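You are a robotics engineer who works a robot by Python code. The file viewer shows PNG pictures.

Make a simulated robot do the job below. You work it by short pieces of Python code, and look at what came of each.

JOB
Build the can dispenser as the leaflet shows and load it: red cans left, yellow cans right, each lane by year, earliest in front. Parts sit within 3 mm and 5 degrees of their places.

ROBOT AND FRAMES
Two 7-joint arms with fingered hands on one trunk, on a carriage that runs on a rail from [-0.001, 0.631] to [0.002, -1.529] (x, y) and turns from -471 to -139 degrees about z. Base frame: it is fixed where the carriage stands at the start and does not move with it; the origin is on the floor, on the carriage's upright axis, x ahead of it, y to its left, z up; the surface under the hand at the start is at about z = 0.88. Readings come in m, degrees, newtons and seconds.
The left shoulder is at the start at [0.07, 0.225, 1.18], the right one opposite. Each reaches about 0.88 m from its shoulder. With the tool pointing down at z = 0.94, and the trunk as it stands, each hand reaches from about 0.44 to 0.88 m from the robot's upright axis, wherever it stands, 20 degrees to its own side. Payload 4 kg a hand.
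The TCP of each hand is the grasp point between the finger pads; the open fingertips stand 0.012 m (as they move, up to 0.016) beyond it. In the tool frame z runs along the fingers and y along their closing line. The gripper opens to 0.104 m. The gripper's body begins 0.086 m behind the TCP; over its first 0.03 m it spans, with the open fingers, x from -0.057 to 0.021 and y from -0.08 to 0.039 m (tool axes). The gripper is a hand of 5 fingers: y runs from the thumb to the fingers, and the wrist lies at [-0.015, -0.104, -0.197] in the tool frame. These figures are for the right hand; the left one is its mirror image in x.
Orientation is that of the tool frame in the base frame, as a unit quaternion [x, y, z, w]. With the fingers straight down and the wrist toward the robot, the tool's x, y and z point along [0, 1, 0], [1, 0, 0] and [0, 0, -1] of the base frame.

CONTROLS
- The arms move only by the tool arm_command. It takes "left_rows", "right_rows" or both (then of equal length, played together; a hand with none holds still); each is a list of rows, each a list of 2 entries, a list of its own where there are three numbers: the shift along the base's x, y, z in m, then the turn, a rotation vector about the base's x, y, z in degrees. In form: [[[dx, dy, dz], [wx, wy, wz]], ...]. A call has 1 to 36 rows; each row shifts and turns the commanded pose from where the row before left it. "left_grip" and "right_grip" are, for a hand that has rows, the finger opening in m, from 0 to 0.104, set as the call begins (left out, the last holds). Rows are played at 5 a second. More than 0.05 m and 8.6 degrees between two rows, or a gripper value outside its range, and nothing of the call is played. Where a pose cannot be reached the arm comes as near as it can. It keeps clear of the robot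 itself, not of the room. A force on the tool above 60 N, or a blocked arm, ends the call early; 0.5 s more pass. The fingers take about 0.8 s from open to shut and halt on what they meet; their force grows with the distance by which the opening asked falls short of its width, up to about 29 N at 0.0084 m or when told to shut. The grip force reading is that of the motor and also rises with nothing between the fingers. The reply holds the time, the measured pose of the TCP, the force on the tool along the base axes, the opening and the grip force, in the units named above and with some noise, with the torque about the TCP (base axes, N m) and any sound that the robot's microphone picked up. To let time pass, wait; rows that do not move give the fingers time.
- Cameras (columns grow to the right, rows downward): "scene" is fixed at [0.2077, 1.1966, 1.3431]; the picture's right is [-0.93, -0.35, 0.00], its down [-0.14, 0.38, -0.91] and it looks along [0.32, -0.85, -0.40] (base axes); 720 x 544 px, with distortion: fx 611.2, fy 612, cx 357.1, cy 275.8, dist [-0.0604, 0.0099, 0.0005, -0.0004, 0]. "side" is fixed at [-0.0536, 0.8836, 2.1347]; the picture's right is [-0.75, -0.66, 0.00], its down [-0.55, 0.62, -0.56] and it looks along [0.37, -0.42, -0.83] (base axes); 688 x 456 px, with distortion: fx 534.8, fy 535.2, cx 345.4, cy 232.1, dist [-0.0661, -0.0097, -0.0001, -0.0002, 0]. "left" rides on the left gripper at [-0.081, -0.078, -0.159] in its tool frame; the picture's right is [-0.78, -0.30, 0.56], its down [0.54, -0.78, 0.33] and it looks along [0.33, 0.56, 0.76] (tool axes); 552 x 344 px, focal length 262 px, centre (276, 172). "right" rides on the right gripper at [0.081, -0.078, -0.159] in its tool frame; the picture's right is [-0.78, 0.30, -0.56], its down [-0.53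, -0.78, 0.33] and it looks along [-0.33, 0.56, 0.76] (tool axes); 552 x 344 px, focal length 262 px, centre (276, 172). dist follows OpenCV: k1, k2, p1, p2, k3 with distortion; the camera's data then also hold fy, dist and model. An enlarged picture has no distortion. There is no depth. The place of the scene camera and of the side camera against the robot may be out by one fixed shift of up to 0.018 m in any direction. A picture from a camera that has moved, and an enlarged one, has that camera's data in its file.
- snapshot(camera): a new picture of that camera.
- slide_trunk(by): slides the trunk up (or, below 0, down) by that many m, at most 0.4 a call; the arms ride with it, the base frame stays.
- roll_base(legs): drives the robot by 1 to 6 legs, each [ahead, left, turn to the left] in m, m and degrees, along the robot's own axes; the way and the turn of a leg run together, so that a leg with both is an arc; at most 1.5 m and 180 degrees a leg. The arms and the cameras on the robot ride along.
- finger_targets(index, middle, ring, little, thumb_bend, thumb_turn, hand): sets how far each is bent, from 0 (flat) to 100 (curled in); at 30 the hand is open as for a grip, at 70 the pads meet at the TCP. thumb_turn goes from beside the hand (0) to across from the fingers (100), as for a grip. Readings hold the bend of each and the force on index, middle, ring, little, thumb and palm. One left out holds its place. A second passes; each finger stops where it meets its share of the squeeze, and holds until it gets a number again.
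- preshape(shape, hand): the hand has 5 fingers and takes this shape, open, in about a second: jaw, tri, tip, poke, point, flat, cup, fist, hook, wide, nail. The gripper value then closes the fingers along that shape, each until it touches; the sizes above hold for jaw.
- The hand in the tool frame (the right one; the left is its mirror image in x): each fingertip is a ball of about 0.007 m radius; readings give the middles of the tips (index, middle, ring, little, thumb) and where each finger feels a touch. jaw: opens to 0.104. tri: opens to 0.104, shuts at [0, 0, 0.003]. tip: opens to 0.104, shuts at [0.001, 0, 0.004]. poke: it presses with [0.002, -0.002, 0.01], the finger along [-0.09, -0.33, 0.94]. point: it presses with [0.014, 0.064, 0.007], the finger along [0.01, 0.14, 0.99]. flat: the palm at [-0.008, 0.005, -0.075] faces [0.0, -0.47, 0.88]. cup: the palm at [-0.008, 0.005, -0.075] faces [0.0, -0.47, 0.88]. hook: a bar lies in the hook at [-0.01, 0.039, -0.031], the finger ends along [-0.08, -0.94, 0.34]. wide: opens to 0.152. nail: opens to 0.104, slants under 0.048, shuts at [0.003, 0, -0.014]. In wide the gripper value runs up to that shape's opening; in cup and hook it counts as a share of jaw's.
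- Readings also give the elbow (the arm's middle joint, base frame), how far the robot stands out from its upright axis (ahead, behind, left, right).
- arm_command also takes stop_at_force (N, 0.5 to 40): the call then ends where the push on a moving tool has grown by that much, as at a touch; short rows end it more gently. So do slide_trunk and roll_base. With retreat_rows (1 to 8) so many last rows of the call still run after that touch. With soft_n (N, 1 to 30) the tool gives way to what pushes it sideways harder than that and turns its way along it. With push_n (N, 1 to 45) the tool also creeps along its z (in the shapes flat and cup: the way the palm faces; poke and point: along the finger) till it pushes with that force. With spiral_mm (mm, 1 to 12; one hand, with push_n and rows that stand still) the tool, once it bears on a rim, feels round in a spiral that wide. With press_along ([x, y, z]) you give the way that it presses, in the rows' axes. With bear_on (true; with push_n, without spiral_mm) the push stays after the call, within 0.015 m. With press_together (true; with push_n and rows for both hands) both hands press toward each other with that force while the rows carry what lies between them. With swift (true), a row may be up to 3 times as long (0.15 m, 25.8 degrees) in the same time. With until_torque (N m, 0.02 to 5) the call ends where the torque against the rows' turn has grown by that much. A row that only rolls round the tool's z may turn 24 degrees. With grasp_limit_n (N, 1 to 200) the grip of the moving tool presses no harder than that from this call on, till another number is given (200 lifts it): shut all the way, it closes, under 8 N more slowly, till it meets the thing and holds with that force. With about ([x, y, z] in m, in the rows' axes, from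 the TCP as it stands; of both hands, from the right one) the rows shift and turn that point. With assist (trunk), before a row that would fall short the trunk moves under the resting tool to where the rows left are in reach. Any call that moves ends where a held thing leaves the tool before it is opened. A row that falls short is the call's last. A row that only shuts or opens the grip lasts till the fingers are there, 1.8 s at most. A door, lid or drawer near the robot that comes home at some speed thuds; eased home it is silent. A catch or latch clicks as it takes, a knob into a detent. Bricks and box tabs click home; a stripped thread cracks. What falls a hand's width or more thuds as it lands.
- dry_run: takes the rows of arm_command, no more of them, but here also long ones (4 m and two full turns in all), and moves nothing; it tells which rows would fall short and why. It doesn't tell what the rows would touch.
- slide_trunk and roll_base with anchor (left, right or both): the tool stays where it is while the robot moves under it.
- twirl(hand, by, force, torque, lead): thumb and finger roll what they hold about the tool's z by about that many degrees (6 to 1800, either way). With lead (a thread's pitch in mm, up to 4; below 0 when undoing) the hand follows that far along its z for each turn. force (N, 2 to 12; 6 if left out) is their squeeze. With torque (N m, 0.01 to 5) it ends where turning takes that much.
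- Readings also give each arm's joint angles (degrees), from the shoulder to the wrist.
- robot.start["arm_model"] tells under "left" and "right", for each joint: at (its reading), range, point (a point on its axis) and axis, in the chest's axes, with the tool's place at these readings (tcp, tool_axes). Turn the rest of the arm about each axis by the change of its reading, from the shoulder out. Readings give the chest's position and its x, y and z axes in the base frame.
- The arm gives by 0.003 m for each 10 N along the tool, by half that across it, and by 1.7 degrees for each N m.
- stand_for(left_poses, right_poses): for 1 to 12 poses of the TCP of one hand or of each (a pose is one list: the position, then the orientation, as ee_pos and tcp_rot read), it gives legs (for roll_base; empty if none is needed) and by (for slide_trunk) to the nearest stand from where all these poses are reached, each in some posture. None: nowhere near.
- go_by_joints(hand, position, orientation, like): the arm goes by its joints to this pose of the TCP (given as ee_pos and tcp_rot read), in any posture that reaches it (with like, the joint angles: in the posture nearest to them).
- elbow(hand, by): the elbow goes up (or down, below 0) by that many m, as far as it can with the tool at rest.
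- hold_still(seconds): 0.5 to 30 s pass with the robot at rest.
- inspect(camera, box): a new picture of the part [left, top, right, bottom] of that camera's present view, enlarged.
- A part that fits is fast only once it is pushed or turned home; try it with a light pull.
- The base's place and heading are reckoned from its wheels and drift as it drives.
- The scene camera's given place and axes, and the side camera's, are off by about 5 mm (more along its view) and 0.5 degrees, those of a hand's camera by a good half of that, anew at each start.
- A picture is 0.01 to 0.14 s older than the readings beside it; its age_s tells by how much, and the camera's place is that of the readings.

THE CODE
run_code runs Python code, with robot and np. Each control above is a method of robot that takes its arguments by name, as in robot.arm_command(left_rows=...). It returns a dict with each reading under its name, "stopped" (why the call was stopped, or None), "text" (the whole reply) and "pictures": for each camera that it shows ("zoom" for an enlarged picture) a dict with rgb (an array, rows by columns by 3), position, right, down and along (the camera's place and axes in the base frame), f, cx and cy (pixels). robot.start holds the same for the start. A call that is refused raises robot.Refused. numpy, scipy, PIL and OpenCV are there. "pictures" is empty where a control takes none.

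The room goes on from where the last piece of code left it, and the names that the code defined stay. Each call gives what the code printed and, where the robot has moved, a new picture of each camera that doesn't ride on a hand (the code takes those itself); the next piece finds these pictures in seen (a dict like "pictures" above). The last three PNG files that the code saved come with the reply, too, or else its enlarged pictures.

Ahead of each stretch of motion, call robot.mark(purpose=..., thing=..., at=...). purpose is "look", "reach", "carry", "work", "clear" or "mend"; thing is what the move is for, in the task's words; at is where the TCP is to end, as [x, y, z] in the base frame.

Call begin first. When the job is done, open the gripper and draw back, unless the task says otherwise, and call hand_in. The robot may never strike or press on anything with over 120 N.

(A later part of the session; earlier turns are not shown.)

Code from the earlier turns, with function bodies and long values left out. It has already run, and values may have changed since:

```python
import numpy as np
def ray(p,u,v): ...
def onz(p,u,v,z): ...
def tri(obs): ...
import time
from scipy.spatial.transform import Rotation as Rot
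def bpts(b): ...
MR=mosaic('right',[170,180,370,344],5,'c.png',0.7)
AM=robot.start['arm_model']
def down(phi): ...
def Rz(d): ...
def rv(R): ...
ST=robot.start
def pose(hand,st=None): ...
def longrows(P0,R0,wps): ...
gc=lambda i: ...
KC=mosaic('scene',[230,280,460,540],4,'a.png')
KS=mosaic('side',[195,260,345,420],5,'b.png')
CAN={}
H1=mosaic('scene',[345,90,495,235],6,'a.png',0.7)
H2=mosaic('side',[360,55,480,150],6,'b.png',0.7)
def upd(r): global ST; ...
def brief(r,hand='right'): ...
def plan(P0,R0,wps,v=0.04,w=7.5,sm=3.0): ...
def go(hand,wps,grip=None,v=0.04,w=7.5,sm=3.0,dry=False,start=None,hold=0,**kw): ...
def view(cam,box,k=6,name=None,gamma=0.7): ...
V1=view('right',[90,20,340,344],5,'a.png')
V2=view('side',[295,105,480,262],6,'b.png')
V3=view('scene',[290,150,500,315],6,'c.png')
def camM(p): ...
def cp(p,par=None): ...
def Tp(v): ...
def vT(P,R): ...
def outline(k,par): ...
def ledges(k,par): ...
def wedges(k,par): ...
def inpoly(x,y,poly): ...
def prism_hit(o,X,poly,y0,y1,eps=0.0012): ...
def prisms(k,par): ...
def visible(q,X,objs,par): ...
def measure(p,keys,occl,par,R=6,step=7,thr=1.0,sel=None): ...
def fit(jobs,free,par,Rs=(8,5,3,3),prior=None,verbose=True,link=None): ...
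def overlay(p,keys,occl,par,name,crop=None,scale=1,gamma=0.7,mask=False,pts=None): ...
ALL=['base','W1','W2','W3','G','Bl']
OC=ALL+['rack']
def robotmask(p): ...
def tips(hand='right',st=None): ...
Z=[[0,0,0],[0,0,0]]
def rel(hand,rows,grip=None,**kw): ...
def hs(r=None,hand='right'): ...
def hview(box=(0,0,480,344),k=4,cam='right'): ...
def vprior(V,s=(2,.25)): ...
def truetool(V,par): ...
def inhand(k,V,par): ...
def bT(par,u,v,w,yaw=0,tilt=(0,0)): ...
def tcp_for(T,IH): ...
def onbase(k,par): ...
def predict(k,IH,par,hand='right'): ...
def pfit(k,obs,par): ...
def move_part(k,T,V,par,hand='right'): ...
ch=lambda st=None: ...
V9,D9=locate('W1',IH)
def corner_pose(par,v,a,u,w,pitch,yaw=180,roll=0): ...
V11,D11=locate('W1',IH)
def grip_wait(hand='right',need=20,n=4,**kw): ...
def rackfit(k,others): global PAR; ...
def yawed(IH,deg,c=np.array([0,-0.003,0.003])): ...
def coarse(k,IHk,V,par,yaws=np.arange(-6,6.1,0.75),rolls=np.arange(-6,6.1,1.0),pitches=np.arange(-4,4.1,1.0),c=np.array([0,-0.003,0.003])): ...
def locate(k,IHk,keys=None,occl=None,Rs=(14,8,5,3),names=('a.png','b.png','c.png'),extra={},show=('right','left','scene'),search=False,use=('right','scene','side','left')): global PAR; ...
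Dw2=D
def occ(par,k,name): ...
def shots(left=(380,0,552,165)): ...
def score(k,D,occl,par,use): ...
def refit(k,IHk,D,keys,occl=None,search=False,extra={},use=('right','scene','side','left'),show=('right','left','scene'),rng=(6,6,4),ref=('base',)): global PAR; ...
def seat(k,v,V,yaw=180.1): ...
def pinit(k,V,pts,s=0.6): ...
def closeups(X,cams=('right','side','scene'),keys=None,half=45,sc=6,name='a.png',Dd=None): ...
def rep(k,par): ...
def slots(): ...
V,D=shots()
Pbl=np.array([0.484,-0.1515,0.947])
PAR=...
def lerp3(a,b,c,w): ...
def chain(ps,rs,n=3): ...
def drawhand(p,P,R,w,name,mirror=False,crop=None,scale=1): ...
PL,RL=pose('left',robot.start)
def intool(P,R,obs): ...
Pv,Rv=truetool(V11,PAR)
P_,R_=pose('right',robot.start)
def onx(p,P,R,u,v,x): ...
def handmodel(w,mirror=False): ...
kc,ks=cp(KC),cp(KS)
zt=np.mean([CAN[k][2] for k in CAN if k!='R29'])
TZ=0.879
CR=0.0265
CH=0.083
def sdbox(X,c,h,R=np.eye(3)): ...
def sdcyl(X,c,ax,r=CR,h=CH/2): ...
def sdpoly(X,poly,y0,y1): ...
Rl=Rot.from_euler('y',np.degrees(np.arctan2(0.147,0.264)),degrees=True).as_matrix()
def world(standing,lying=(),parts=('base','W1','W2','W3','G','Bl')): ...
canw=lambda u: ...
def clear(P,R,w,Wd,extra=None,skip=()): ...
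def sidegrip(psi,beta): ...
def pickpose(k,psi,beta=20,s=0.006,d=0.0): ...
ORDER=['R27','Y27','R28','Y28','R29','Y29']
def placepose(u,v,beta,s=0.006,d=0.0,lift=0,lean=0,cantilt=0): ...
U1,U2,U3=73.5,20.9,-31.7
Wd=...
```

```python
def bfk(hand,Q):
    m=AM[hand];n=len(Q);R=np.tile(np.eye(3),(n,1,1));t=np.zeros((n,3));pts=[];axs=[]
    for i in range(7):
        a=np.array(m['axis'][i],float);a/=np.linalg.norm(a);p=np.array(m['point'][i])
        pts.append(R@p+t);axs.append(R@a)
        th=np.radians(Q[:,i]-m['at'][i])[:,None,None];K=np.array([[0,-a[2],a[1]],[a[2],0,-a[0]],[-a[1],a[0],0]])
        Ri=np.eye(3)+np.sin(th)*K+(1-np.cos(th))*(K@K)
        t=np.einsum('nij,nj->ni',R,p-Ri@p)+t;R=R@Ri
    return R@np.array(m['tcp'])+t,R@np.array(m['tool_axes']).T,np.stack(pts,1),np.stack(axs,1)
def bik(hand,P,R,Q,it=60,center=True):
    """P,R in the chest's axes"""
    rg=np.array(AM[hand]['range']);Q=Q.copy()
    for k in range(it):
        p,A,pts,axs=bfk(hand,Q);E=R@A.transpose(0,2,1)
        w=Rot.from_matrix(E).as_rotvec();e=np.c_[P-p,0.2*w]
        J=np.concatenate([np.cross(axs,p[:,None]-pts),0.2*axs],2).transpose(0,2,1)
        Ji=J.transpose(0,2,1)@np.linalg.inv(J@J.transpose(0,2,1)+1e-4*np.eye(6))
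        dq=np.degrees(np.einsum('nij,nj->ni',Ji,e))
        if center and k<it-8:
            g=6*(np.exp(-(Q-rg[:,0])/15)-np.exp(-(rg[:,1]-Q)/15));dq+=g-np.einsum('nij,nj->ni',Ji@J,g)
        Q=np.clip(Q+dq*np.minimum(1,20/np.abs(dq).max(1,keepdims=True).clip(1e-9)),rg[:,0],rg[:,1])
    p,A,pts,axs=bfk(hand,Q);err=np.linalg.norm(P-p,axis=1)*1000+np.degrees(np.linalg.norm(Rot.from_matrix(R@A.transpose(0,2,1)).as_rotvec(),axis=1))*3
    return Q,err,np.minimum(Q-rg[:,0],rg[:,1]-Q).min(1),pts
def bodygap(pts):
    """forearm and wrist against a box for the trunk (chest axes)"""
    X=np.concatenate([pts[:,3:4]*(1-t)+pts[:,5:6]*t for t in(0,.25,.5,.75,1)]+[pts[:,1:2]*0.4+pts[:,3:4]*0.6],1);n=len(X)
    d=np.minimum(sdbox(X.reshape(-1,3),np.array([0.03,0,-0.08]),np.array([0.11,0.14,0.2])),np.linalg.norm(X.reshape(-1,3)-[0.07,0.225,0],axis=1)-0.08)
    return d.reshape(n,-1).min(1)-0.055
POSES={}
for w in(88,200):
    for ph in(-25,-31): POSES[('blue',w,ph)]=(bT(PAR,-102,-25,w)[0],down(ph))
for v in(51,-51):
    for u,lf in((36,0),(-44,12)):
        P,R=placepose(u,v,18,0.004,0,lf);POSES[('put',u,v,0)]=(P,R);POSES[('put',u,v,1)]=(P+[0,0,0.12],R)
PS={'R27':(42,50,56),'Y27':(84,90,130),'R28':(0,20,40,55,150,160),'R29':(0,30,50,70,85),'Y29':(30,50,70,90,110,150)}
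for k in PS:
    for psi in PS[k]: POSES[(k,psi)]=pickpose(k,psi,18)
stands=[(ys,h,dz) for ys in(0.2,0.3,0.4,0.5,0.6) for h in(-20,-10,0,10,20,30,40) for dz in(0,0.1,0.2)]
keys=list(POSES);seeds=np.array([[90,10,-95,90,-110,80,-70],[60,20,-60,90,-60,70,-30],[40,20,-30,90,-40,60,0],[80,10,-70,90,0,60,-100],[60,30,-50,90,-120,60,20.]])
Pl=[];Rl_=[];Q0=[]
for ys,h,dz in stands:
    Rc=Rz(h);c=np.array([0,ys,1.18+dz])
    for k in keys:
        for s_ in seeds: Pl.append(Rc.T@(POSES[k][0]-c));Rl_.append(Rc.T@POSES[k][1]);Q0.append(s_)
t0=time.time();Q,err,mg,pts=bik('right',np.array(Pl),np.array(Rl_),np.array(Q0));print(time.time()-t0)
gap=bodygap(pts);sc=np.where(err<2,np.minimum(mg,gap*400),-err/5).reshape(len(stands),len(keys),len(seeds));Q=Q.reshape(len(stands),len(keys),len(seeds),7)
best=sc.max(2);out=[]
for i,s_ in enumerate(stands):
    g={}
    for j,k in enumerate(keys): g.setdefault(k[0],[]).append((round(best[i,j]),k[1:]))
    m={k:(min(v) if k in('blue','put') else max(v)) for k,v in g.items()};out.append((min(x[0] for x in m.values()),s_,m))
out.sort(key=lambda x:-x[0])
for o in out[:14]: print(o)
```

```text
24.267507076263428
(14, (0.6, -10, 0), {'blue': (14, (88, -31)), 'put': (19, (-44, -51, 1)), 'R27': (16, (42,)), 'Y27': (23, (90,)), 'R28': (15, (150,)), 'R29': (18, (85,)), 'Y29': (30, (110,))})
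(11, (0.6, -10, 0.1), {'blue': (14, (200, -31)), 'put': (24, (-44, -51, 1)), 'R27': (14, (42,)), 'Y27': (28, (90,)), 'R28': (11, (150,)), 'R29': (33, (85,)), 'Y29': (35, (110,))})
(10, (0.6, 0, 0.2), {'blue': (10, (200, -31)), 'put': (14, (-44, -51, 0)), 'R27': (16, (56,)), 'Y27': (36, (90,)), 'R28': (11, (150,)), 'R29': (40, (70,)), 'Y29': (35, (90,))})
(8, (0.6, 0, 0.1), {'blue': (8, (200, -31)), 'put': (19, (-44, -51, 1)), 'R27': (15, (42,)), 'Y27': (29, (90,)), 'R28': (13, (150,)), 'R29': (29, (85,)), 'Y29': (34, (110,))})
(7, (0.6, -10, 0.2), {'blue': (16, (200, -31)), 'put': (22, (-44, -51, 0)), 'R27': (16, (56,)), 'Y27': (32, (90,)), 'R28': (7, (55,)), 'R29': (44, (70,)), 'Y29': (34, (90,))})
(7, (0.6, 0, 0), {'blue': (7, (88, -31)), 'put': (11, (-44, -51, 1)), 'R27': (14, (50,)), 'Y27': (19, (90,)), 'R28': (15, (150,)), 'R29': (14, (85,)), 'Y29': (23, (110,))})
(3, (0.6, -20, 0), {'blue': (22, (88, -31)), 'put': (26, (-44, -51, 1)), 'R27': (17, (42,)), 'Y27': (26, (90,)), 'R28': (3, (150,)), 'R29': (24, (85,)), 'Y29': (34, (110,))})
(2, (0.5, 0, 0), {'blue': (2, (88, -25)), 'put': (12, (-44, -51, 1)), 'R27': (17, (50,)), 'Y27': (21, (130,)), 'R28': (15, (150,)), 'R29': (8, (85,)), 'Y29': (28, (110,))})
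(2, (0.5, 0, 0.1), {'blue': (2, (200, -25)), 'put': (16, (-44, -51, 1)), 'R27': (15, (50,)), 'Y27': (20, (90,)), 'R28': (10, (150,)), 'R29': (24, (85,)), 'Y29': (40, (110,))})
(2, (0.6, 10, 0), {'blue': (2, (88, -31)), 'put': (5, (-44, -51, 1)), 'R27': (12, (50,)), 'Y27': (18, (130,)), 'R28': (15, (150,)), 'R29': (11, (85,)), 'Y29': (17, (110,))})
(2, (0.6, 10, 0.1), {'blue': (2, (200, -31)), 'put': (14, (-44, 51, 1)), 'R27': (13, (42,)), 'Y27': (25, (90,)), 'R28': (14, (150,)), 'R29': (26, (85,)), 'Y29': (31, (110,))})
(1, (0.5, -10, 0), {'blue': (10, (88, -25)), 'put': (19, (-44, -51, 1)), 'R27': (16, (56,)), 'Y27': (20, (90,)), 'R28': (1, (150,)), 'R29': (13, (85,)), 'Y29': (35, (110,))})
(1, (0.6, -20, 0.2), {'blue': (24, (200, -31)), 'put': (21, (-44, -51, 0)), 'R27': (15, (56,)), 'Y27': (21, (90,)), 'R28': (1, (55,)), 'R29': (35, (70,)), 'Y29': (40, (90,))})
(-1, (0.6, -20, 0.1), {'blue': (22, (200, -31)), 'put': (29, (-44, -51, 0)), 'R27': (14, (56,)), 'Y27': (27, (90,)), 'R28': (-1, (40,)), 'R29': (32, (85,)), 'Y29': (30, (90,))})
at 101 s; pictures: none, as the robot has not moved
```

```python
def armspheres(pts,c,Rc):
    X=[np.r_[c+Rc@(pts[3]*(1-t)+pts[5]*t),0.047+0.012*(t==0)] for t in np.linspace(0,0.9,7)]+[np.r_[c+Rc@(pts[1]*(1-t)+pts[3]*t),0.055] for t in(0.4,0.7)]
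    return np.array(X)
PS={'R27':(42,48,54),'Y27':(84,90),'R28':(10,25,40,50,58,150,158),'R29':(30,50,70,85),'Y29':(50,70,90,110)}
POSES={k:v for k,v in POSES.items() if k[0] in('blue','put')}
for k in PS:
    for psi in PS[k]: POSES[(k,psi)]=pickpose(k,psi,18)
keys=list(POSES)
stands=[(ys,h,dz) for ys in(0.56,0.625) for h in(-15,-10,-5,0,5) for dz in(0,0.08,0.16,0.24)]
Pl=[];Rl_=[];Q0=[]
for ys,h,dz in stands:
    Rc=Rz(h);c=np.array([0,ys,1.18+dz])
    for k in keys:
        for s_ in seeds: Pl.append(Rc.T@(POSES[k][0]-c));Rl_.append(Rc.T@POSES[k][1]);Q0.append(s_)
Q,err,mg,pts=bik('right',np.array(Pl),np.array(Rl_),np.array(Q0))
gap=bodygap(pts);sh=(len(stands),len(keys),len(seeds));sc=np.where(err<2,np.minimum(mg,gap*400),-err/5).reshape(sh);Q=Q.reshape(*sh,7);pts=pts.reshape(*sh,7,3);mg=mg.reshape(sh);gap=gap.reshape(sh)
best=sc.max(2);out=[]
for i,s_ in enumerate(stands):
    g={}
    for j,k in enumerate(keys): g.setdefault(k[0]+('b' if k[0]=='R28' and k[1]>100 else ''),[]).append((round(best[i,j]),k[1:]))
    m={k:(min(v) if k in('blue','put') else max(v)) for k,v in g.items()};out.append((min(min(x[0] for k,x in m.items() if k[:3]!='R28'),max(m['R28'][0],m['R28b'][0])),s_,m))
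out.sort(key=lambda x:-x[0])
for o in out[:12]: print(o)
for s_ in((0.625,-10,0.08),(0.625,-5,0.24)):
    i=stands.index(s_);print(s_);Rc=Rz(s_[1]);c=np.array([0,s_[0],1.18+s_[2]])
    for j,k in enumerate(keys):
        b=sc[i,j].argmax()
        Wd=world(ORDER[ORDER.index(k[0])+1:] if k[0] in ORDER else ORDER);A=armspheres(pts[i,j,b],c,Rc)
        cl=min((round((f(A[:,:3])-A[:,3]).min()*1000),n) for n,f in Wd.items())
        print(' ',k,round(sc[i,j,b]),Q[i,j,b].round(0),'gap',round(gap[i,j,b]*1000),'elbow',(c+Rc@pts[i,j,b,3]).round(2),cl)
```

```text
': (19, (-44, -51, 1)), 'R27': (18, (42,)), 'Y27': (21, (90,)), 'R28': (-2, (50,)), 'R28b': (10, (150,)), 'R29': (16, (85,)), 'Y29': (32, (110,))})
(10, (0.625, -5, 0.16), {'blue': (13, (200, -31)), 'put': (25, (-44, 51, 0)), 'R27': (15, (54,)), 'Y27': (35, (90,)), 'R28': (8, (58,)), 'R28b': (10, (150,)), 'R29': (36, (85,)), 'Y29': (35, (90,))})
(10, (0.625, -5, 0.24), {'blue': (17, (200, -31)), 'put': (20, (-44, 51, 0)), 'R27': (19, (54,)), 'Y27': (35, (90,)), 'R28': (10, (58,)), 'R28b': (-1, (150,)), 'R29': (43, (70,)), 'Y29': (43, (90,))})
(10, (0.625, 0, 0), {'blue': (10, (88, -31)), 'put': (12, (-44, -51, 1)), 'R27': (14, (48,)), 'Y27': (23, (90,)), 'R28': (3, (58,)), 'R28b': (14, (150,)), 'R29': (16, (85,)), 'Y29': (23, (110,))})
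(10, (0.625, 0, 0.08), {'blue': (10, (200, -31)), 'put': (19, (-44, 51, 1)), 'R27': (14, (42,)), 'Y27': (30, (90,)), 'R28': (3, (58,)), 'R28b': (13, (150,)), 'R29': (27, (85,)), 'Y29': (34, (110,))})
(10, (0.625, 0, 0.16), {'blue': (10, (200, -31)), 'put': (16, (-44, -51, 0)), 'R27': (15, (54,)), 'Y27': (40, (90,)), 'R28': (9, (58,)), 'R28b': (11, (150,)), 'R29': (35, (70,)), 'Y29': (37, (90,))})
(0.625, -10, 0.08)
  ('blue', 88, -25) 18 [  64.   75.  -75.  126. -137.   72. -107.] gap 224 elbow [0.07 0.06 1.22] (151, 'W3')
  ('blue', 88, -31) 18 [  67.   73.  -78.  126. -138.   77. -100.] gap 222 elbow [0.08 0.06 1.22] (152, 'W3')
  ('blue', 200, -25) 17 [  79.   75.  -70.  127. -120.   84. -114.] gap 225 elbow [0.08 0.05 1.25] (245, 'W3')
  ('blue', 200, -31) 16 [  82.   74.  -73.  128. -122.   88. -107.] gap 223 elbow [0.09 0.06 1.25] (246, 'W3')
  ('put', 36, 51, 0) 34 [  89.   38. -112.   83. -130.   75. -101.] gap 169 elbow [0.27 0.15 1.25] (83, 'Bl')
  ('put', 36, 51, 1) 33 [ 103.   40. -111.   87. -121.   82. -108.] gap 172 elbow [0.26 0.14 1.31] (196, 'W1')
  ('put', -44, 51, 0) 31 [  94.   42. -115.  102. -130.   84.  -90.] gap 175 elbow [0.26 0.14 1.27] (106, 'W1')
  ('put', -44, 51, 1) 25 [ 109.   43. -114.  105. -118.   90.  -98.] gap 176 elbow [0.24 0.13 1.34] (219, 'W1')
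  ('put', 36, -51, 0) 29 [  88.   54. -110.   92. -135.   72. -106.] gap 195 elbow [0.2  0.09 1.24] (82, 'Bl')
  ('put', 36, -51, 1) 34 [ 101.   57. -107.   97. -126.   81. -115.] gap 199 elbow [0.18 0.09 1.29] (194, 'Bl')
  ('put', -44, -51, 0) 27 [  91.   60. -111.  111. -137.   82.  -98.] gap 204 elbow [0.17 0.08 1.26] (106, 'W2')
  ('put', -44, -51, 1) 24 [ 107.   62. -109.  114. -125.   91. -107.] gap 207 elbow [0.15 0.07 1.3 ] (216, 'W2')
  ('R27', 42) 14 [  74.   13. -130.  110.  -18.  -91. -158.] gap 103 elbow [0.33 0.28 1.15] (46, 'R29')
  ('R27', 48) 14 [  74.   16. -131.  111.  -23.  -83. -158.] gap 113 elbow [0.33 0.26 1.16] (37, 'R29')
  ('R27', 54) 13 [  75.   20. -131.  111.  -27.  -75. -159.] gap 125 elbow [0.32 0.24 1.16] (27, 'R29')
  ('Y27', 84) 23 [  16.   10.  -46.   96. -141.   25. -121.] gap 59 elbow [0.13 0.33 0.94] (4, 'R29')
  ('Y27', 90) 31 [  25.   16.  -55.   93. -127.   21. -126.] gap 77 elbow [0.16 0.29 0.96] (-24, 'R29')
  ('R28', 10) -2 [ -3. -23. -74.  74.  95.  94. -17.] gap -60 elbow [0.05 0.54 0.95] (111, 'table')
  ('R28', 25) -8 [  48.  -20. -119.   88.  -15. -115. -169.] gap -13 elbow [0.28 0.48 1.04] (69, 'R29')
  ('R28', 40) -14 [  59.  -17. -126.   98.  -11. -111. -164.] gap -35 elbow [0.32 0.46 1.09] (75, 'R29')
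  ('R28', 50) -8 [  64.  -13. -129.  103.  -13. -103. -164.] gap -19 elbow [0.33 0.43 1.1 ] (87, 'R29')
  ('R28', 58) -1 [  68.  -10. -131.  106.  -17.  -95. -163.] gap -1 elbow [0.34 0.41 1.12] (92, 'R29')
  ('R28', 150) 12 [  80.   -7. -135.   62. -151.  -54.  -54.] gap 82 elbow [0.36 0.39 1.19] (49, 'Y28')
  ('R28', 158) 9 [  78.  -13. -137.   51. -155.  -66.  -50.] gap 71 elbow [0.36 0.42 1.18] (59, 'Y29')
  ('R29', 30) -12 [-38. -11.  -4. 130.  10. -17.  58.] gap -31 elbow [-0.15  0.49  0.99] (148, 'table')
  ('R29', 50) 16 [ -32.   17.   -4.  128. -145.   19. -126.] gap 73 elbow [-0.14  0.32  0.97] (135, 'table')
  ('R29', 70) 24 [ -14.   56.  -28.  120. -132.    1. -111.] gap 161 elbow [-0.05  0.12  1.06] (104, 'table')
  ('R29', 85) 31 [  50.   70. -100.  113. -127.  -22. -100.] gap 215 elbow [0.08 0.07 1.17] (79, 'W3')
  ('Y29', 50) 3 [  67.   11. -133.  120.  -27. -100. -164.] gap 8 elbow [0.32 0.29 1.11] (88, 'W2')
  ('Y29', 70) 8 [  72.   23. -135.  121.  -41.  -72. -164.] gap 58 elbow [0.3  0.22 1.15] (82, 'table')
  ('Y29', 90) 29 [   5.   29.  -46.  115. -128.   23. -130.] gap 85 elbow [0.04 0.23 0.96] (53, 'table')
  ('Y29', 110) 33 [  67.   37. -114.  104. -128.  -16.  -94.] gap 160 elbow [0.25 0.16 1.14] (64, 'table')
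(0.625, -5, 0.24)
  ('blue', 88, -25) 29 [ -9.  30.   2. 115.  12. -72.  32.] gap 133 elbow [0.01 0.23 1.13] (150, 'W3')
  ('blue', 88, -31) 29 [ -7.  21.   6. 115.   5. -76.  29.] gap 104 elbow [0.02 0.27 1.1 ] (152, 'W3')
  ('blue', 200, -25) 17 [  53.   81.  -75.  127. -145.   65. -100.] gap 230 elbow [0.08 0.06 1.38] (260, 'W3')
  ('blue', 200, -31) 17 [  55.   79.  -77.  127. -146.   70.  -94.] gap 228 elbow [0.09 0.06 1.38] (261, 'W3')
  ('put', 36, 51, 0) 24 [  72.   36. -114.   69. -140.   62.  -92.] gap 162 elbow [0.3  0.19 1.32] (90, 'W1')
  ('put', 36, 51, 1) 30 [  85.   45. -112.   85. -134.   73.  -98.] gap 180 elbow [0.28 0.15 1.39] (204, 'Bl')
  ('put', -44, 51, 0) 20 [  75.   41. -117.   90. -144.   74.  -80.] gap 172 elbow [0.29 0.16 1.34] (112, 'W1')
  ('put', -44, 51, 1) 29 [  88.   48. -115.  103. -135.   83.  -87.] gap 186 elbow [0.27 0.13 1.4 ] (225, 'W1')
  ('put', 36, -51, 0) 28 [ 17.  11.  11.  78. -21. -67.  16.] gap 69 elbow [0.16 0.32 1.11] (67, 'Bl')
  ('put', 36, -51, 1) 29 [ 21.  17.   7.  93. -14. -86.  13.] gap 92 elbow [0.18 0.28 1.12] (147, 'W3')
  ('put', -44, -51, 0) 24 [  5.   8.   9.  98. -21. -75.  17.] gap 61 elbow [0.1  0.34 1.09] (94, 'W2')
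  ('put', -44, -51, 1) 21 [  85.   66. -111.  112. -143.   80.  -94.] gap 213 elbow [0.18 0.08 1.4 ] (225, 'W2')
  ('R27', 42) 18 [  46.   16. -120.   82.  -39.  -79. -154.] gap 94 elbow [0.27 0.3  1.18] (62, 'R29')
  ('R27', 48) 18 [  47.   19. -120.   82.  -44.  -72. -154.] gap 103 elbow [0.27 0.28 1.19] (50, 'R29')
  ('R27', 54) 19 [  47.   22. -119.   82.  -49.  -65. -153.] gap 111 elbow [0.27 0.26 1.19] (33, 'R29')
  ('Y27', 84) 35 [  36.   18.  -89.   67. -100.  -21. -133.] gap 88 elbow [0.23 0.29 1.15] (8, 'R29')
  ('Y27', 90) 35 [  37.   17.  -89.   64. -124.  -19. -110.] gap 88 elbow [0.24 0.3  1.16] (-1, 'R29')
  ('R28', 10) -14 [  17.  -23. -103.   36.  -40. -102. -158.] gap -60 elbow [0.15 0.54 1.13] (94, 'table')
  ('R28', 25) -15 [  25.  -17. -114.   56.  -35. -100. -161.] gap -38 elbow [0.19 0.5  1.13] (121, 'table')
  ('R28', 40) 0 [  32.   -9. -120.   68.  -36.  -93. -162.] gap -1 elbow [0.23 0.45 1.13] (116, 'table')
  ('R28', 50) 8 [  36.   -4. -123.   74.  -39.  -85. -162.] gap 20 elbow [0.24 0.42 1.14] (108, 'table')
  ('R28', 58) 10 [  39.   -1. -124.   77.  -42.  -78. -162.] gap 36 elbow [0.26 0.4  1.15] (100, 'table')
  ('R28', 150) -1 [  47.  -17. -140.    7. -158.  -76.  -54.] gap 12 elbow [0.28 0.49 1.19] (38, 'Y29')
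  ('R28', 158) -5 [  47.  -20. -144.    2. -160.  -84.  -52.] gap 7 elbow [0.28 0.5  1.19] (48, 'Y29')
  ('R29', 30) 20 [  30.   41. -112.   98.  -55.  -88. -152.] gap 114 elbow [0.16 0.17 1.18] (134, 'table')
  ('R29', 50) 39 [-27.  26. -19.  97.  39.  14.  57.] gap 117 elbow [-0.08  0.26  1.14] (139, 'table')
  ('R29', 70) 43 [   5.   54.  -66.   91. -121.  -31. -119.] gap 188 elbow [0.05 0.13 1.21] (108, 'table')
  ('R29', 85) 36 [  34.   55. -101.   84. -128.  -41. -104.] gap 191 elbow [0.14 0.12 1.24] (76, 'W3')
  ('Y29', 50) 12 [  39.   18. -122.   91.  -49.  -83. -160.] gap 73 elbow [0.24 0.29 1.16] (108, 'table')
  ('Y29', 70) 30 [ -12.   17.  -40.   91. -134.   -6. -140.] gap 76 elbow [-0.01  0.31  1.1 ] (96, 'table')
  ('Y29', 90) 43 [  26.   35.  -88.   86. -114.  -21. -129.] gap 136 elbow [0.16 0.21 1.16] (68, 'table')
  ('Y29', 110) 29 [  50.   29. -116.   76. -135.  -33.  -94.] gap 132 elbow [0.26 0.23 1.22] (71, 'table')
at 101 s; pictures: none, as the robot has not moved
```

```python
qL0=np.array(ST['left_joint angles'],float);c0,Rc0=ch()
qL1=np.array([-30,22,5,62,80,-25,12.])
qLm=np.array([-35,55,22,112,80,-85,12.])
ss=np.linspace(0,1,13)
QL=np.array([(1-s)**2*qL0+2*s*(1-s)*qLm+s*s*qL1 for s in ss])
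p,A,pts,_=bfk('left',QL);Wd=world(ORDER)
for s,P_,R_,pt in zip(ss,p,A,pts):
    S,N=handmodel(0.104,True);X=S[:,:3]@(Rc0@R_).T+c0+Rc0@P_;As=armspheres(pt,c0,Rc0);X=np.r_[X,As[:,:3]];rr=np.r_[S[:,3],As[:,3]]
    print(round(s,2),(c0+Rc0@P_).round(3),'z',R_[:,2].round(2),'elbow',(c0+pt[3]).round(2),'xmax',(X[:,0]+rr).max().round(3),min((round((f(X)-rr).min()*1000),n) for n,f in Wd.items()))
sd=ST['pictures']['side'] if ST['pictures'] else seen['side']
Vb=Dw2['right'];print(onz(cp(V9),0,0,0.0))
Pb_=D['right']
```

```text
0.0 [0.389 0.487 1.128] z [-0.  0. -1.] elbow [0.08 0.55 1.09] xmax 0.461 (158, 'Y28')
0.08 [0.393 0.479 1.068] z [-0.11 -0.07 -0.99] elbow [0.07 0.55 1.07] xmax 0.469 (91, 'Y28')
0.17 [0.392 0.469 1.01 ] z [-0.2  -0.16 -0.97] elbow [0.05 0.54 1.05] xmax 0.47 (27, 'Y28')
0.25 [0.386 0.46  0.953] z [-0.26 -0.25 -0.93] elbow [0.04 0.53 1.04] xmax 0.465 (-12, 'Y28')
0.33 [0.377 0.451 0.897] z [-0.3  -0.35 -0.89] elbow [0.03 0.52 1.02] xmax 0.456 (-18, 'table')
0.42 [0.366 0.443 0.842] z [-0.31 -0.45 -0.84] elbow [0.01 0.51 1.  ] xmax 0.444 (-29, 'table')
0.5 [0.353 0.435 0.787] z [-0.29 -0.55 -0.78] elbow [-0.01  0.49  0.99] xmax 0.427 (-36, 'table')
0.58 [0.337 0.428 0.731] z [-0.24 -0.63 -0.74] elbow [-0.02  0.48  0.97] xmax 0.406 (-42, 'table')
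0.67 [0.317 0.421 0.674] z [-0.18 -0.7  -0.7 ] elbow [-0.04  0.46  0.96] xmax 0.381 (-30, 'table')
0.75 [0.292 0.413 0.616] z [-0.09 -0.73 -0.67] elbow [-0.05  0.43  0.94] xmax 0.352 (11, 'table')
0.83 [0.262 0.404 0.558] z [-0.   -0.75 -0.67] elbow [-0.06  0.41  0.93] xmax 0.317 (76, 'table')
0.92 [0.226 0.39  0.5  ] z [ 0.08 -0.73 -0.68] elbow [-0.07  0.38  0.91] xmax 0.274 (143, 'table')
1.0 [0.183 0.37  0.446] z [ 0.14 -0.69 -0.71] elbow [-0.07  0.35  0.9 ] xmax 0.224 (208, 'table')
[0.1264 1.3121 0.    ]
at 101 s; pictures: none, as the robot has not moved
```

```python
def btrack(hand,q,poses,chest):
    c,Rc=chest;out=[];q=np.array(q,float)[None]
    for P,R in poses:
        q,e,m,pts=bik(hand,(Rc.T@(P-c))[None],(Rc.T@R)[None],q,it=14);out.append((q[0].copy(),e[0],m[0],pts[0]))
    return out
def checkpath(hand,poses,w,Wd,q=None,chest=None,every=3,skip=(),held=None):
    chest=chest or ch();q=ST[hand+'_joint angles'] if q is None else q;T=btrack(hand,q,poses,chest);worst=(1e9,)
    for i,((P,R),(q,e,m,pt)) in enumerate(zip(poses,T)):
        S,N=handmodel(w,hand=='left');As=armspheres(pt,*chest)
        if held is not None: S=np.r_[S,held];N=np.r_[N,['held']*len(held)]
        X=np.r_[S[:,:3]@R.T+P,As[:,:3]];rr=np.r_[S[:,3],As[:,3]];N=np.r_[N,['arm']*len(As)]
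        cl=min((round(float((d:=f(X)-rr).min())*1000),n,str(N[d.argmin()])) for n,f in Wd.items() if n not in skip);worst=min(worst,cl+(i,))
        if every and (i%every==0 or i==len(poses)-1): print(' ',i,P.round(3),q.round(0),'err',round(e,1),'margin',round(m),'elbow',(chest[0]+chest[1]@pt[3]).round(2),cl)
    print(' worst',worst,'min margin',round(min(t[2] for t in T)),'max err',round(max(t[1] for t in T),1),'max step',np.abs(np.diff([t[0] for t in T],axis=0)).max().round(0));return T
PL0,RL0=pose('left')
RLf=down(35)
wl=[(np.array([0.19,0.56,1.06]),down(25)),(np.array([0.11,0.50,0.72]),RLf)]
psl=plan(PL0,RL0,wl,v=0.035,sm=5)
print(robot.dry_run(left_rows=longrows(PL0,RL0,psl))['text'].split('\n')[0])
T=checkpath('left',psl,0.104,world(ORDER))
```

```text
every row is in reach
  0 [0.384 0.489 1.127] [  -7.   71.   52.  118.   81. -102.   13.] err 0.0 margin 13 elbow [0.07 0.55 1.09] (157, 'Y28', 'index')
  3 [0.34  0.506 1.112] [ -20.   65.   68.  123.   79. -105.   13.] err 0.0 margin 10 elbow [0.03 0.54 1.06] (152, 'R29', 'index')
  6 [0.254 0.536 1.081] [ -37.   51.   89.  129.   79. -106.   11.] err 0.0 margin 9 elbow [-0.05  0.5   1.03] (134, 'Y29', 'middle')
  9 [0.19  0.549 1.023] [-45.  34.  92. 134.  75. -99.   5.] err 0.0 margin 10 elbow [-0.12  0.43  0.99] (139, 'Y29', 'index')
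  12 [0.16  0.537 0.931] [-43.  16.  83. 137.  64. -90.  -4.] err 0.0 margin 7 elbow [-0.15  0.34  0.95] (94, 'table', 'index')
  15 [0.137 0.52  0.833] [-39.  -1.  74. 133.  52. -78. -17.] err 0.0 margin 11 elbow [-0.14  0.24  0.92] (104, 'table', 'index')
  18 [0.117 0.505 0.75 ] [-38. -10.  68. 126.  48. -66. -27.] err 0.0 margin 13 elbow [-0.13  0.18  0.91] (139, 'table', 'index')
  21 [0.11 0.5  0.72] [-40. -12.  65. 122.  47. -59. -28.] err 0.0 margin 11 elbow [-0.14  0.17  0.92] (158, 'table', 'index')
 worst (91, 'table', 'index', 13) min margin 7 max err 0.0 max step 7.0
at 101 s; pictures: scene, side
```

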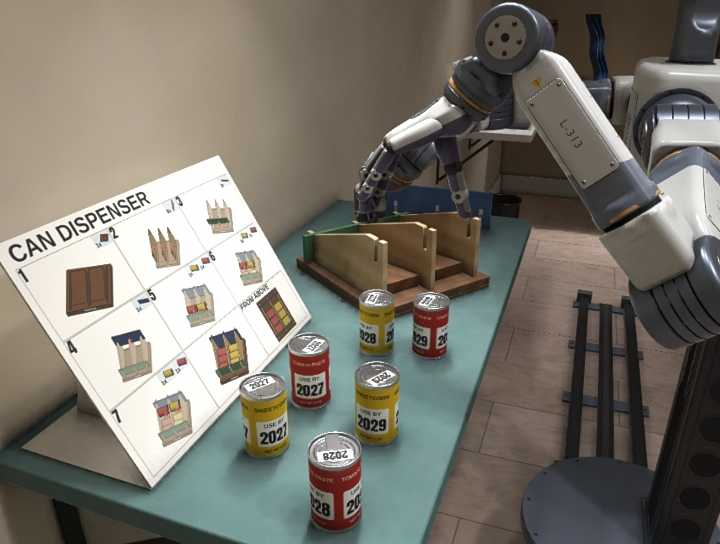

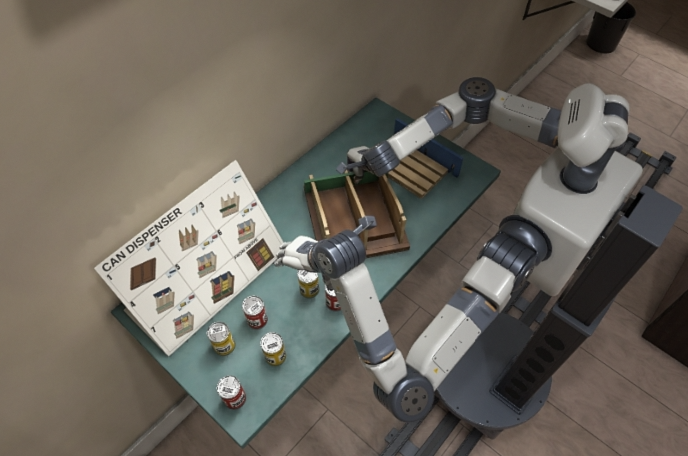

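```python
robot.mark(purpose='clear',thing='green front panel',at=[0.595,0.096,1.0])
r=rel('right',[Z],grip=0.032)
P0,R0=pose('right');PL0,RL0=pose('left')
wps=[(P0+[0.002,-0.001,0.065],R0,0.022),(np.array([0.56,-0.02,1.025]),down(-55),0.033),(Pbl+[0,0,0.07],down(-90),0.033),(Pbl+[0,0,0.035],down(-90),0.022),(Pbl+[0,0,0.003],down(-90),0.012)]
psr=plan(P0,R0,wps,w=6.5)
psl=plan(PL0,RL0,[(np.array([0.18,0.55,1.05]),down(10)),(np.array([0.10,0.50,0.71]),down(12))],v=0.037,sm=5)
n=max(len(psr),len(psl));print(len(psr),len(psl))
rr=longrows(P0,R0,psr)+[Z]*(n-len(psr));rl=longrows(PL0,RL0,psl)+[Z]*(n-len(psl))
txt=robot.dry_run(right_rows=rr,left_rows=rl)['text'].split('\n')[0];print(txt)
if 'every row' in txt and max(r['right_finger forces'])<1:
    robot.mark(purpose='reach',thing='blue back panel',at=[float(x) for x in Pbl])
    r=upd(robot.arm_command(right_rows=rr,left_rows=rl));brief(r);brief(r,'left');print(r['left_elbow'])
    V=hview();PAR=fit([(V,['Bl','base','G'],OC)],{'v_'+V['id']:None},PAR,Rs=(20,10,5,3),prior=vprior(V,(1,.12)))
    print(truetool(V,PAR));overlay(V,ALL,OC,PAR,'a.png',scale=0.6,pts=tips())
```

```text
stop: None t 103.2 P [0.5931 0.097  0.9377] phi -28.34 z [ 0.0734  0.0252 -0.997 ] F [-0.2, -0.2, 0.1] M [0.0, 0.02, 0.01] w 0.0337 gf 0.0 ff [0.0, 0.0, 0.0, 0.0, 0.0, 0.1] q [85.9, -3.8, -94.6, 76.3, -131.8, 95.3, -70.4] chest [0.0002, 0.0, 1.1829]
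20 21
every row is in reach
stop: None t 107.8 P [ 0.4837 -0.1514  0.945 ] phi -89.77 z [ 0.006  0.002 -1.   ] F [-0.4, 0.2, 0.1] M [-0.02, 0.0, 0.01] w 0.0342 gf 0.0 ff [0.0, 0.0, 0.0, 0.0, 0.0, 0.0] q [110.0, 19.3, -121.1, 104.2, -84.5, 98.8, -12.5] chest [0.0016, -0.0003, 1.1826]
stop: None t 107.8 P [0.1001 0.4999 0.7082] phi 12.02 z [-0.0044  0.001  -1.    ] F [-0.1, -0.7, -0.2] M [-0.02, -0.01, -0.04] w 0.1039 gf 0.1 ff [0.1, 0.0, 0.1, 0.1, 0.0, 0.1] q [-50.9, -1.2, 58.4, 114.4, 68.7, -56.5, -50.1] chest [0.0016, -0.0003, 1.1826]
[-0.1842, 0.2346, 0.9595]
right:425pts med 0.42
v_V55 [-0.7   0.96 -0.44 -0.08 -0.   -0.01] +- [0.37 0.29 0.19 0.09 0.08 0.05]
(array([ 0.483 , -0.1506,  0.9447]), array([[ 1.    ,  0.0038,  0.006 ],
       [ 0.0038, -1.    ,  0.0007],
       [ 0.006 , -0.0007, -1.    ]]))
at 108 s; pictures: scene, side, a.png
```

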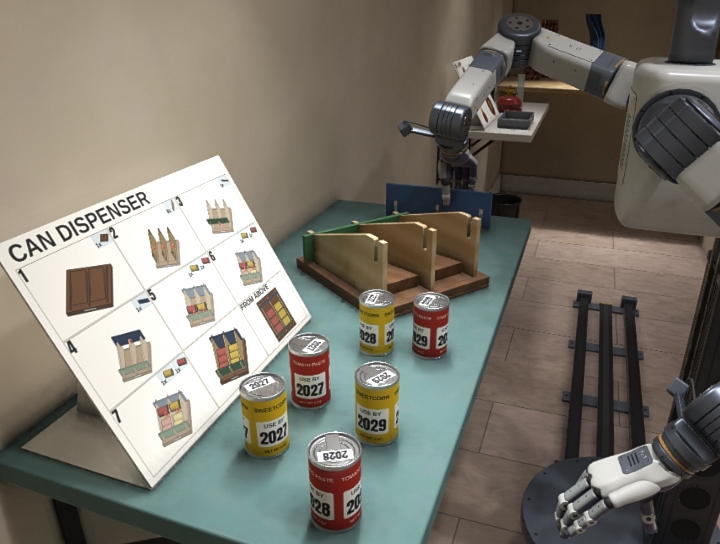

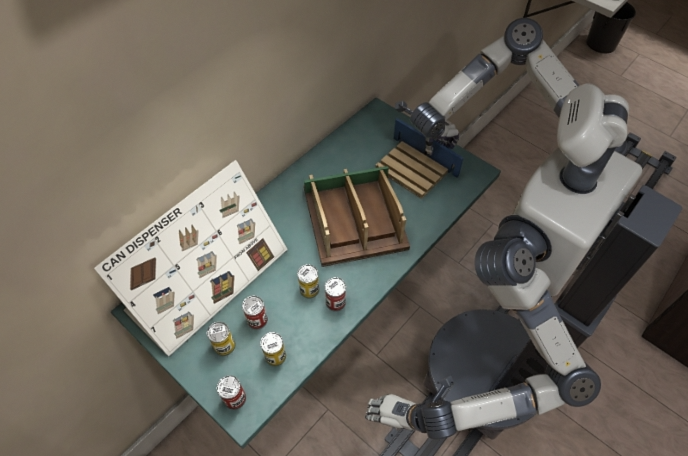

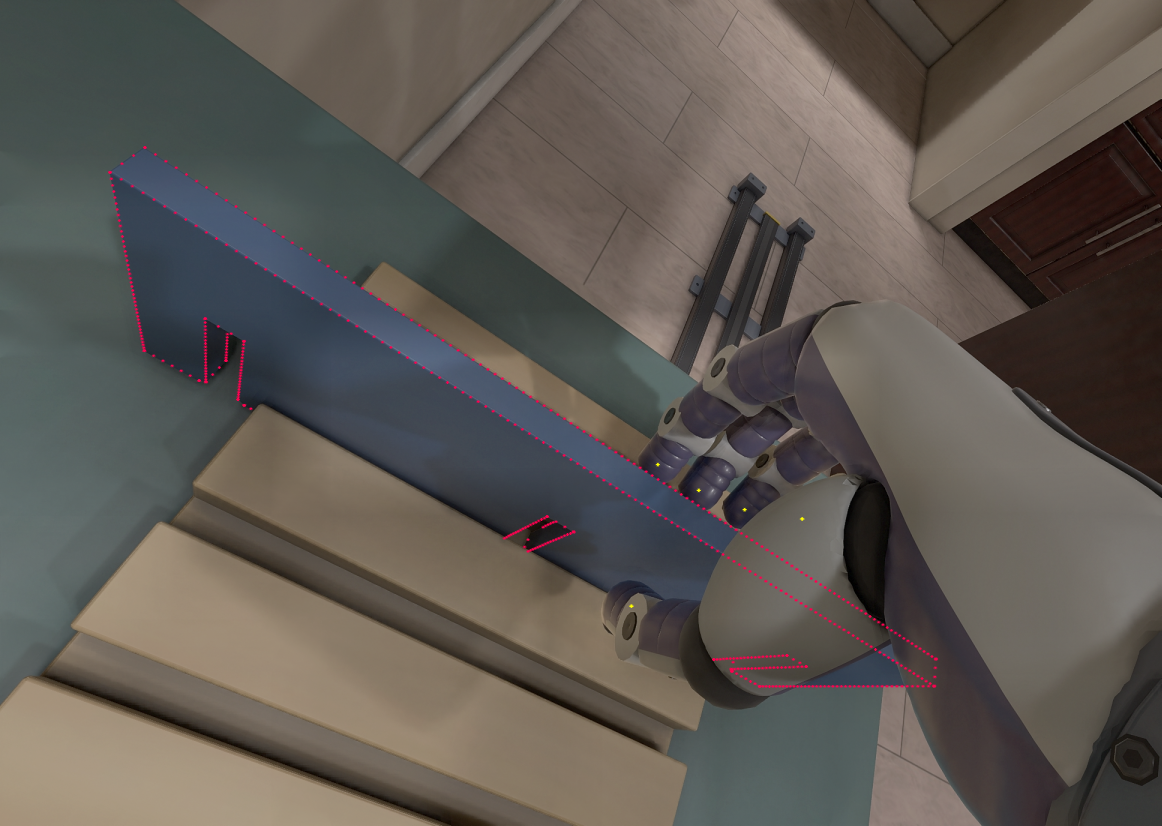

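```python
r=grip_wait()
V,IH=rackfit('Bl',['base','G'] if 0 else ['Bl'])
SREF=view('side',[295,150,430,272],6);CREF=view('scene',[290,190,500,315],6)
robot.mark(purpose='carry',thing='blue back panel to the back slots',at=[0.425,0.22,0.99])
P0,R0=pose('right')
r=go('right',[(P0+[0,0,0.03],R0,0.012)],sm=1.5);hs()
```

```text
stop: None t 110.1 P [ 0.4832 -0.1513  0.9452] phi -89.2 z [ 0.004  0.002 -1.   ] F [-0.9, 0.7, 0.0] M [0.04, 0.0, 0.22] w 0.0013 gf 29.3 ff [12.6, 7.7, 4.8, 3.2, 28.6, 0.0] q [110.1, 19.4, -121.1, 104.4, -84.7, 98.8, -12.8] chest [0.0012, -0.0003, 1.1827]
{'contact_force': [-0.9, 0.7, 0.0], 'mean force': [-0.07, 0.31, 0.13], 'gripper_width': 0.0013, 'grasp_force': 29.3, 'bend': [70.0, 71.0, 71.0, 71.0, 66.0, 100.0], 'finger forces': [12.6, 7.7, 4.8, 3.2, 28.6, 0.0], 'fingertips': [[0.0079, 0.0048, 0.0049], [-0.0094, 0.0056, 0.0044], [-0.0281, 0.0046, -0.0003], [-0.0429, 0.0032, -0.0116], [0.0008, -0.0121, 0.003]], 'touch': [[0.0072, 0.0006, 0.004], [-0.0089, 0.0017, 0.0041], [-0.028, 0.0, 0.0009], [-0.0427, 0.0006, -0.0122], [-0.0004, -0.0087, 0.0025]]}
right:465pts med 0.33
v_V56 [-1.01 -0.91 -0.51 -0.07  0.04  0.59] +- [0.5  0.34 0.2  0.09 0.11 0.05]
right:466pts med 0.29
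Bl [ 509.06 -148.23  884.91    0.06    0.11   -0.23] +- [0.1  0.1  0.23 0.11 0.13 0.07]
(array([ 0.0261, -0.0043,  0.06  ]), array([[ 0.9996,  0.0282,  0.0052],
       [ 0.0282, -0.9996,  0.0005],
       [ 0.0052, -0.0003, -1.    ]]))
stop: None t 111.6 P [ 0.4826 -0.152   0.977 ] phi -89.66 z [ 0.004  0.002 -1.   ] F [-0.3, -0.3, -0.7] M [0.02, 0.07, 0.01] w 0.0018 gf 28.6 ff [16.2, 7.9, 2.6, 0.1, 26.7, 0.1] q [113.9, 20.1, -120.0, 104.7, -81.6, 100.7, -14.3] chest [-0.0002, 0.0006, 1.182]
{'contact_force': [-0.3, -0.3, -0.7], 'gripper_width': 0.0018, 'grasp_force': 28.6, 'bend': [70.0, 71.0, 71.0, 72.0, 66.0, 100.0], 'finger forces': [16.2, 7.9, 2.6, 0.1, 26.7, 0.1], 'fingertips': [[0.0066, 0.0067, 0.0045], [-0.0094, 0.0056, 0.0044], [-0.0268, 0.0027, -0.0006], [-0.0422, 0.0015, -0.013], [0.002, -0.0114, 0.0019]], 'touch': [[0.0069, 0.0032, 0.0048], [-0.0072, 0.0009, 0.0036], [-0.0272, -0.0018, -0.0009], None, [0.0006, -0.0073, 0.0021]]}
at 112 s; pictures: scene, side, a.png
```

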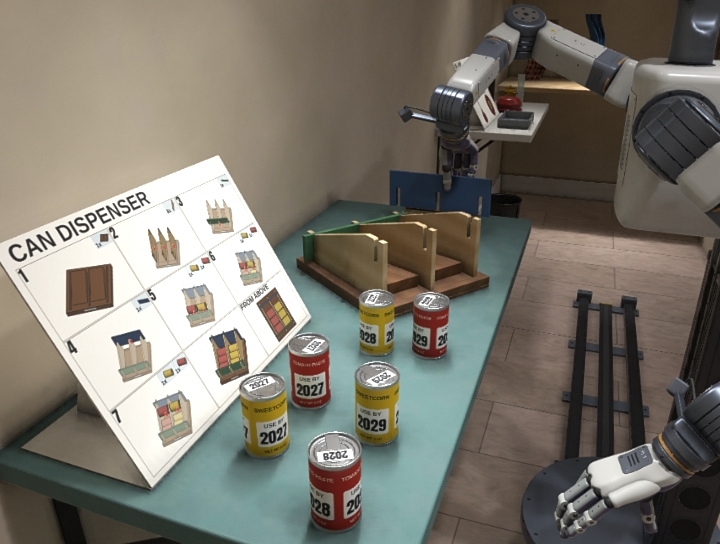

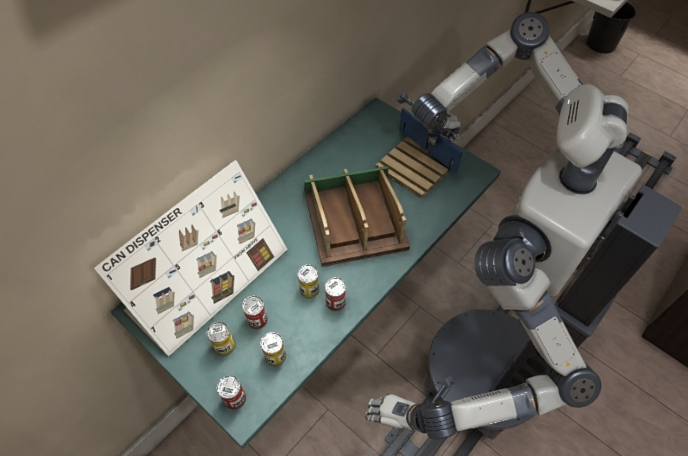

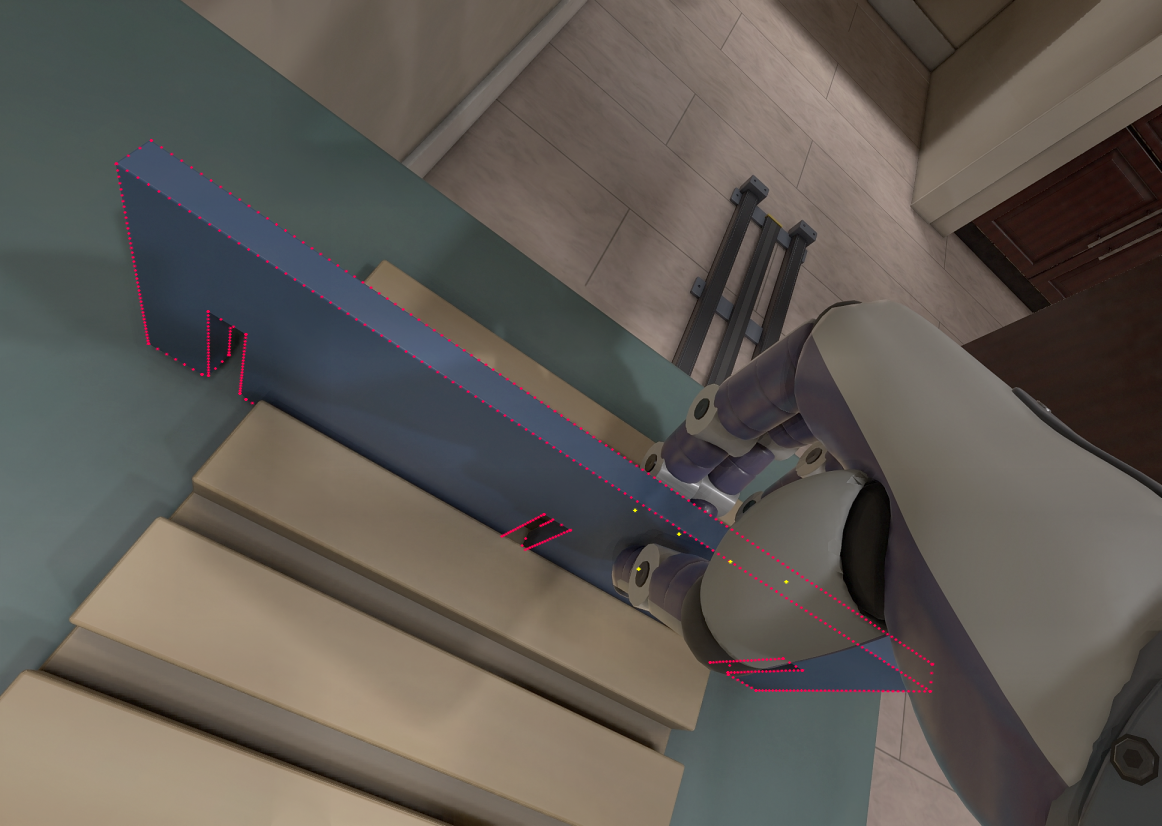

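```python
r=upd(robot.slide_trunk(by=0.2));brief(r)
if not r['stopped']:
    r=upd(robot.roll_base(legs=[[-0.027,0.619,-5]]));brief(r);print(r['robot x, y, heading'],r['chest axes'],r['left_ee_pos']);hs()
```

```text
stop: None t 114.6 P [ 0.4844 -0.152   1.1754] phi -89.66 z [ 0.004  0.002 -1.   ] F [0.6, -0.8, -0.7] M [-0.01, 0.05, -0.01] w 0.0014 gf 29.6 ff [17.8, 7.4, 3.3, 0.7, 29.0, 0.0] q [113.7, 20.0, -119.9, 104.6, -81.7, 100.8, -14.2] chest [0.0005, 0.0002, 1.3819]
stop: None t 118.7 P [0.4678 0.4348 1.1776] phi -94.93 z [ 0.004  -0.0002 -1.    ] F [0.8, 0.9, -1.1] M [-0.01, 0.04, -0.02] w 0.0005 gf 29.0 ff [16.4, 6.1, 3.7, 1.1, 27.3, 0.1] q [113.7, 20.1, -119.8, 104.7, -81.6, 100.8, -14.3] chest [-0.0007, 0.6275, 1.3817]
[-0.0004, 0.6298, -4.8] [[0.9961, -0.0878, -0.0001], [0.0878, 0.9961, -0.0009], [0.0001, 0.0009, 1.0]] [0.1441, 1.1157, 0.9095]
{'contact_force': [0.8, 0.9, -1.1], 'gripper_width': 0.0005, 'grasp_force': 29.0, 'bend': [70.0, 71.0, 71.0, 72.0, 66.0, 100.0], 'finger forces': [16.4, 6.1, 3.7, 1.1, 27.3, 0.1], 'fingertips': [[0.0066, 0.0067, 0.0045], [-0.0118, 0.005, 0.003], [-0.0281, 0.0033, 0.0004], [-0.0407, 0.0021, -0.0128], [-0.0002, -0.0118, 0.0033]], 'touch': [[0.0086, 0.0031, 0.0042], [-0.0126, -0.0007, 0.0025], [-0.0273, -0.0023, 0.0002], [-0.042, -0.0033, -0.0123], [-0.0011, -0.0074, 0.0034]]}
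at 119 s; pictures: scene, side
```

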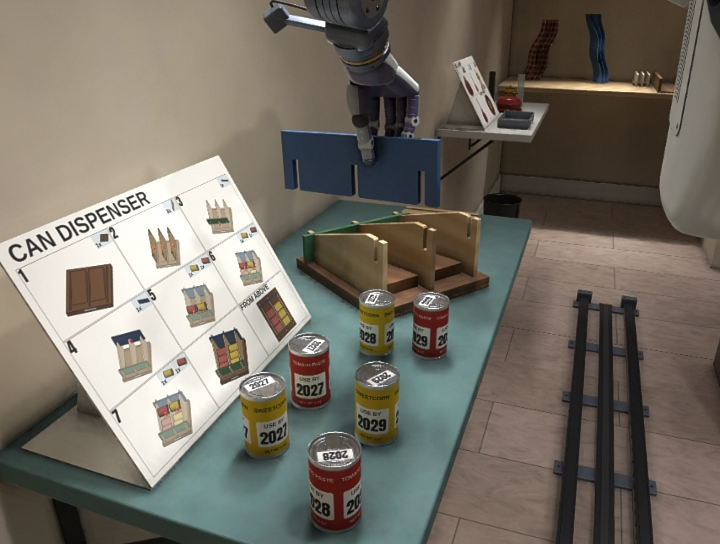

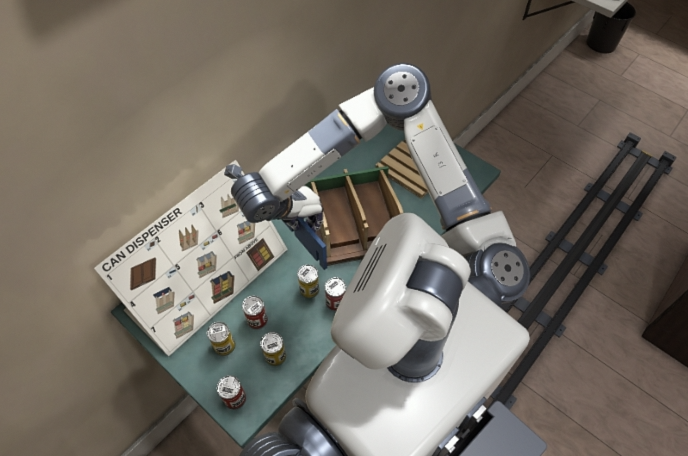

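```python
V=hview([0,0,552,344],4);C=view('scene',[270,110,500,315],6);S=view('side',[285,150,430,272],6)
V['hide']=[[(1180,900),(1300,790),(1480,780),(2250,700),(2250,1400),(1700,1400),(1480,1060),(1250,1130),(1140,1080)]]
IHp=yawed(IH,6)
P0,R0=pose('right');PAR['Bl']=vT(P0+R0@IHp[0],R0@IHp[1])
OC=ALL[:]
overlay(V,ALL,OC,PAR,'a.png',scale=0.6);overlay(C,ALL,OC,PAR,'b.png')
```

```text
at 119 s; pictures: a.png, b.png
```

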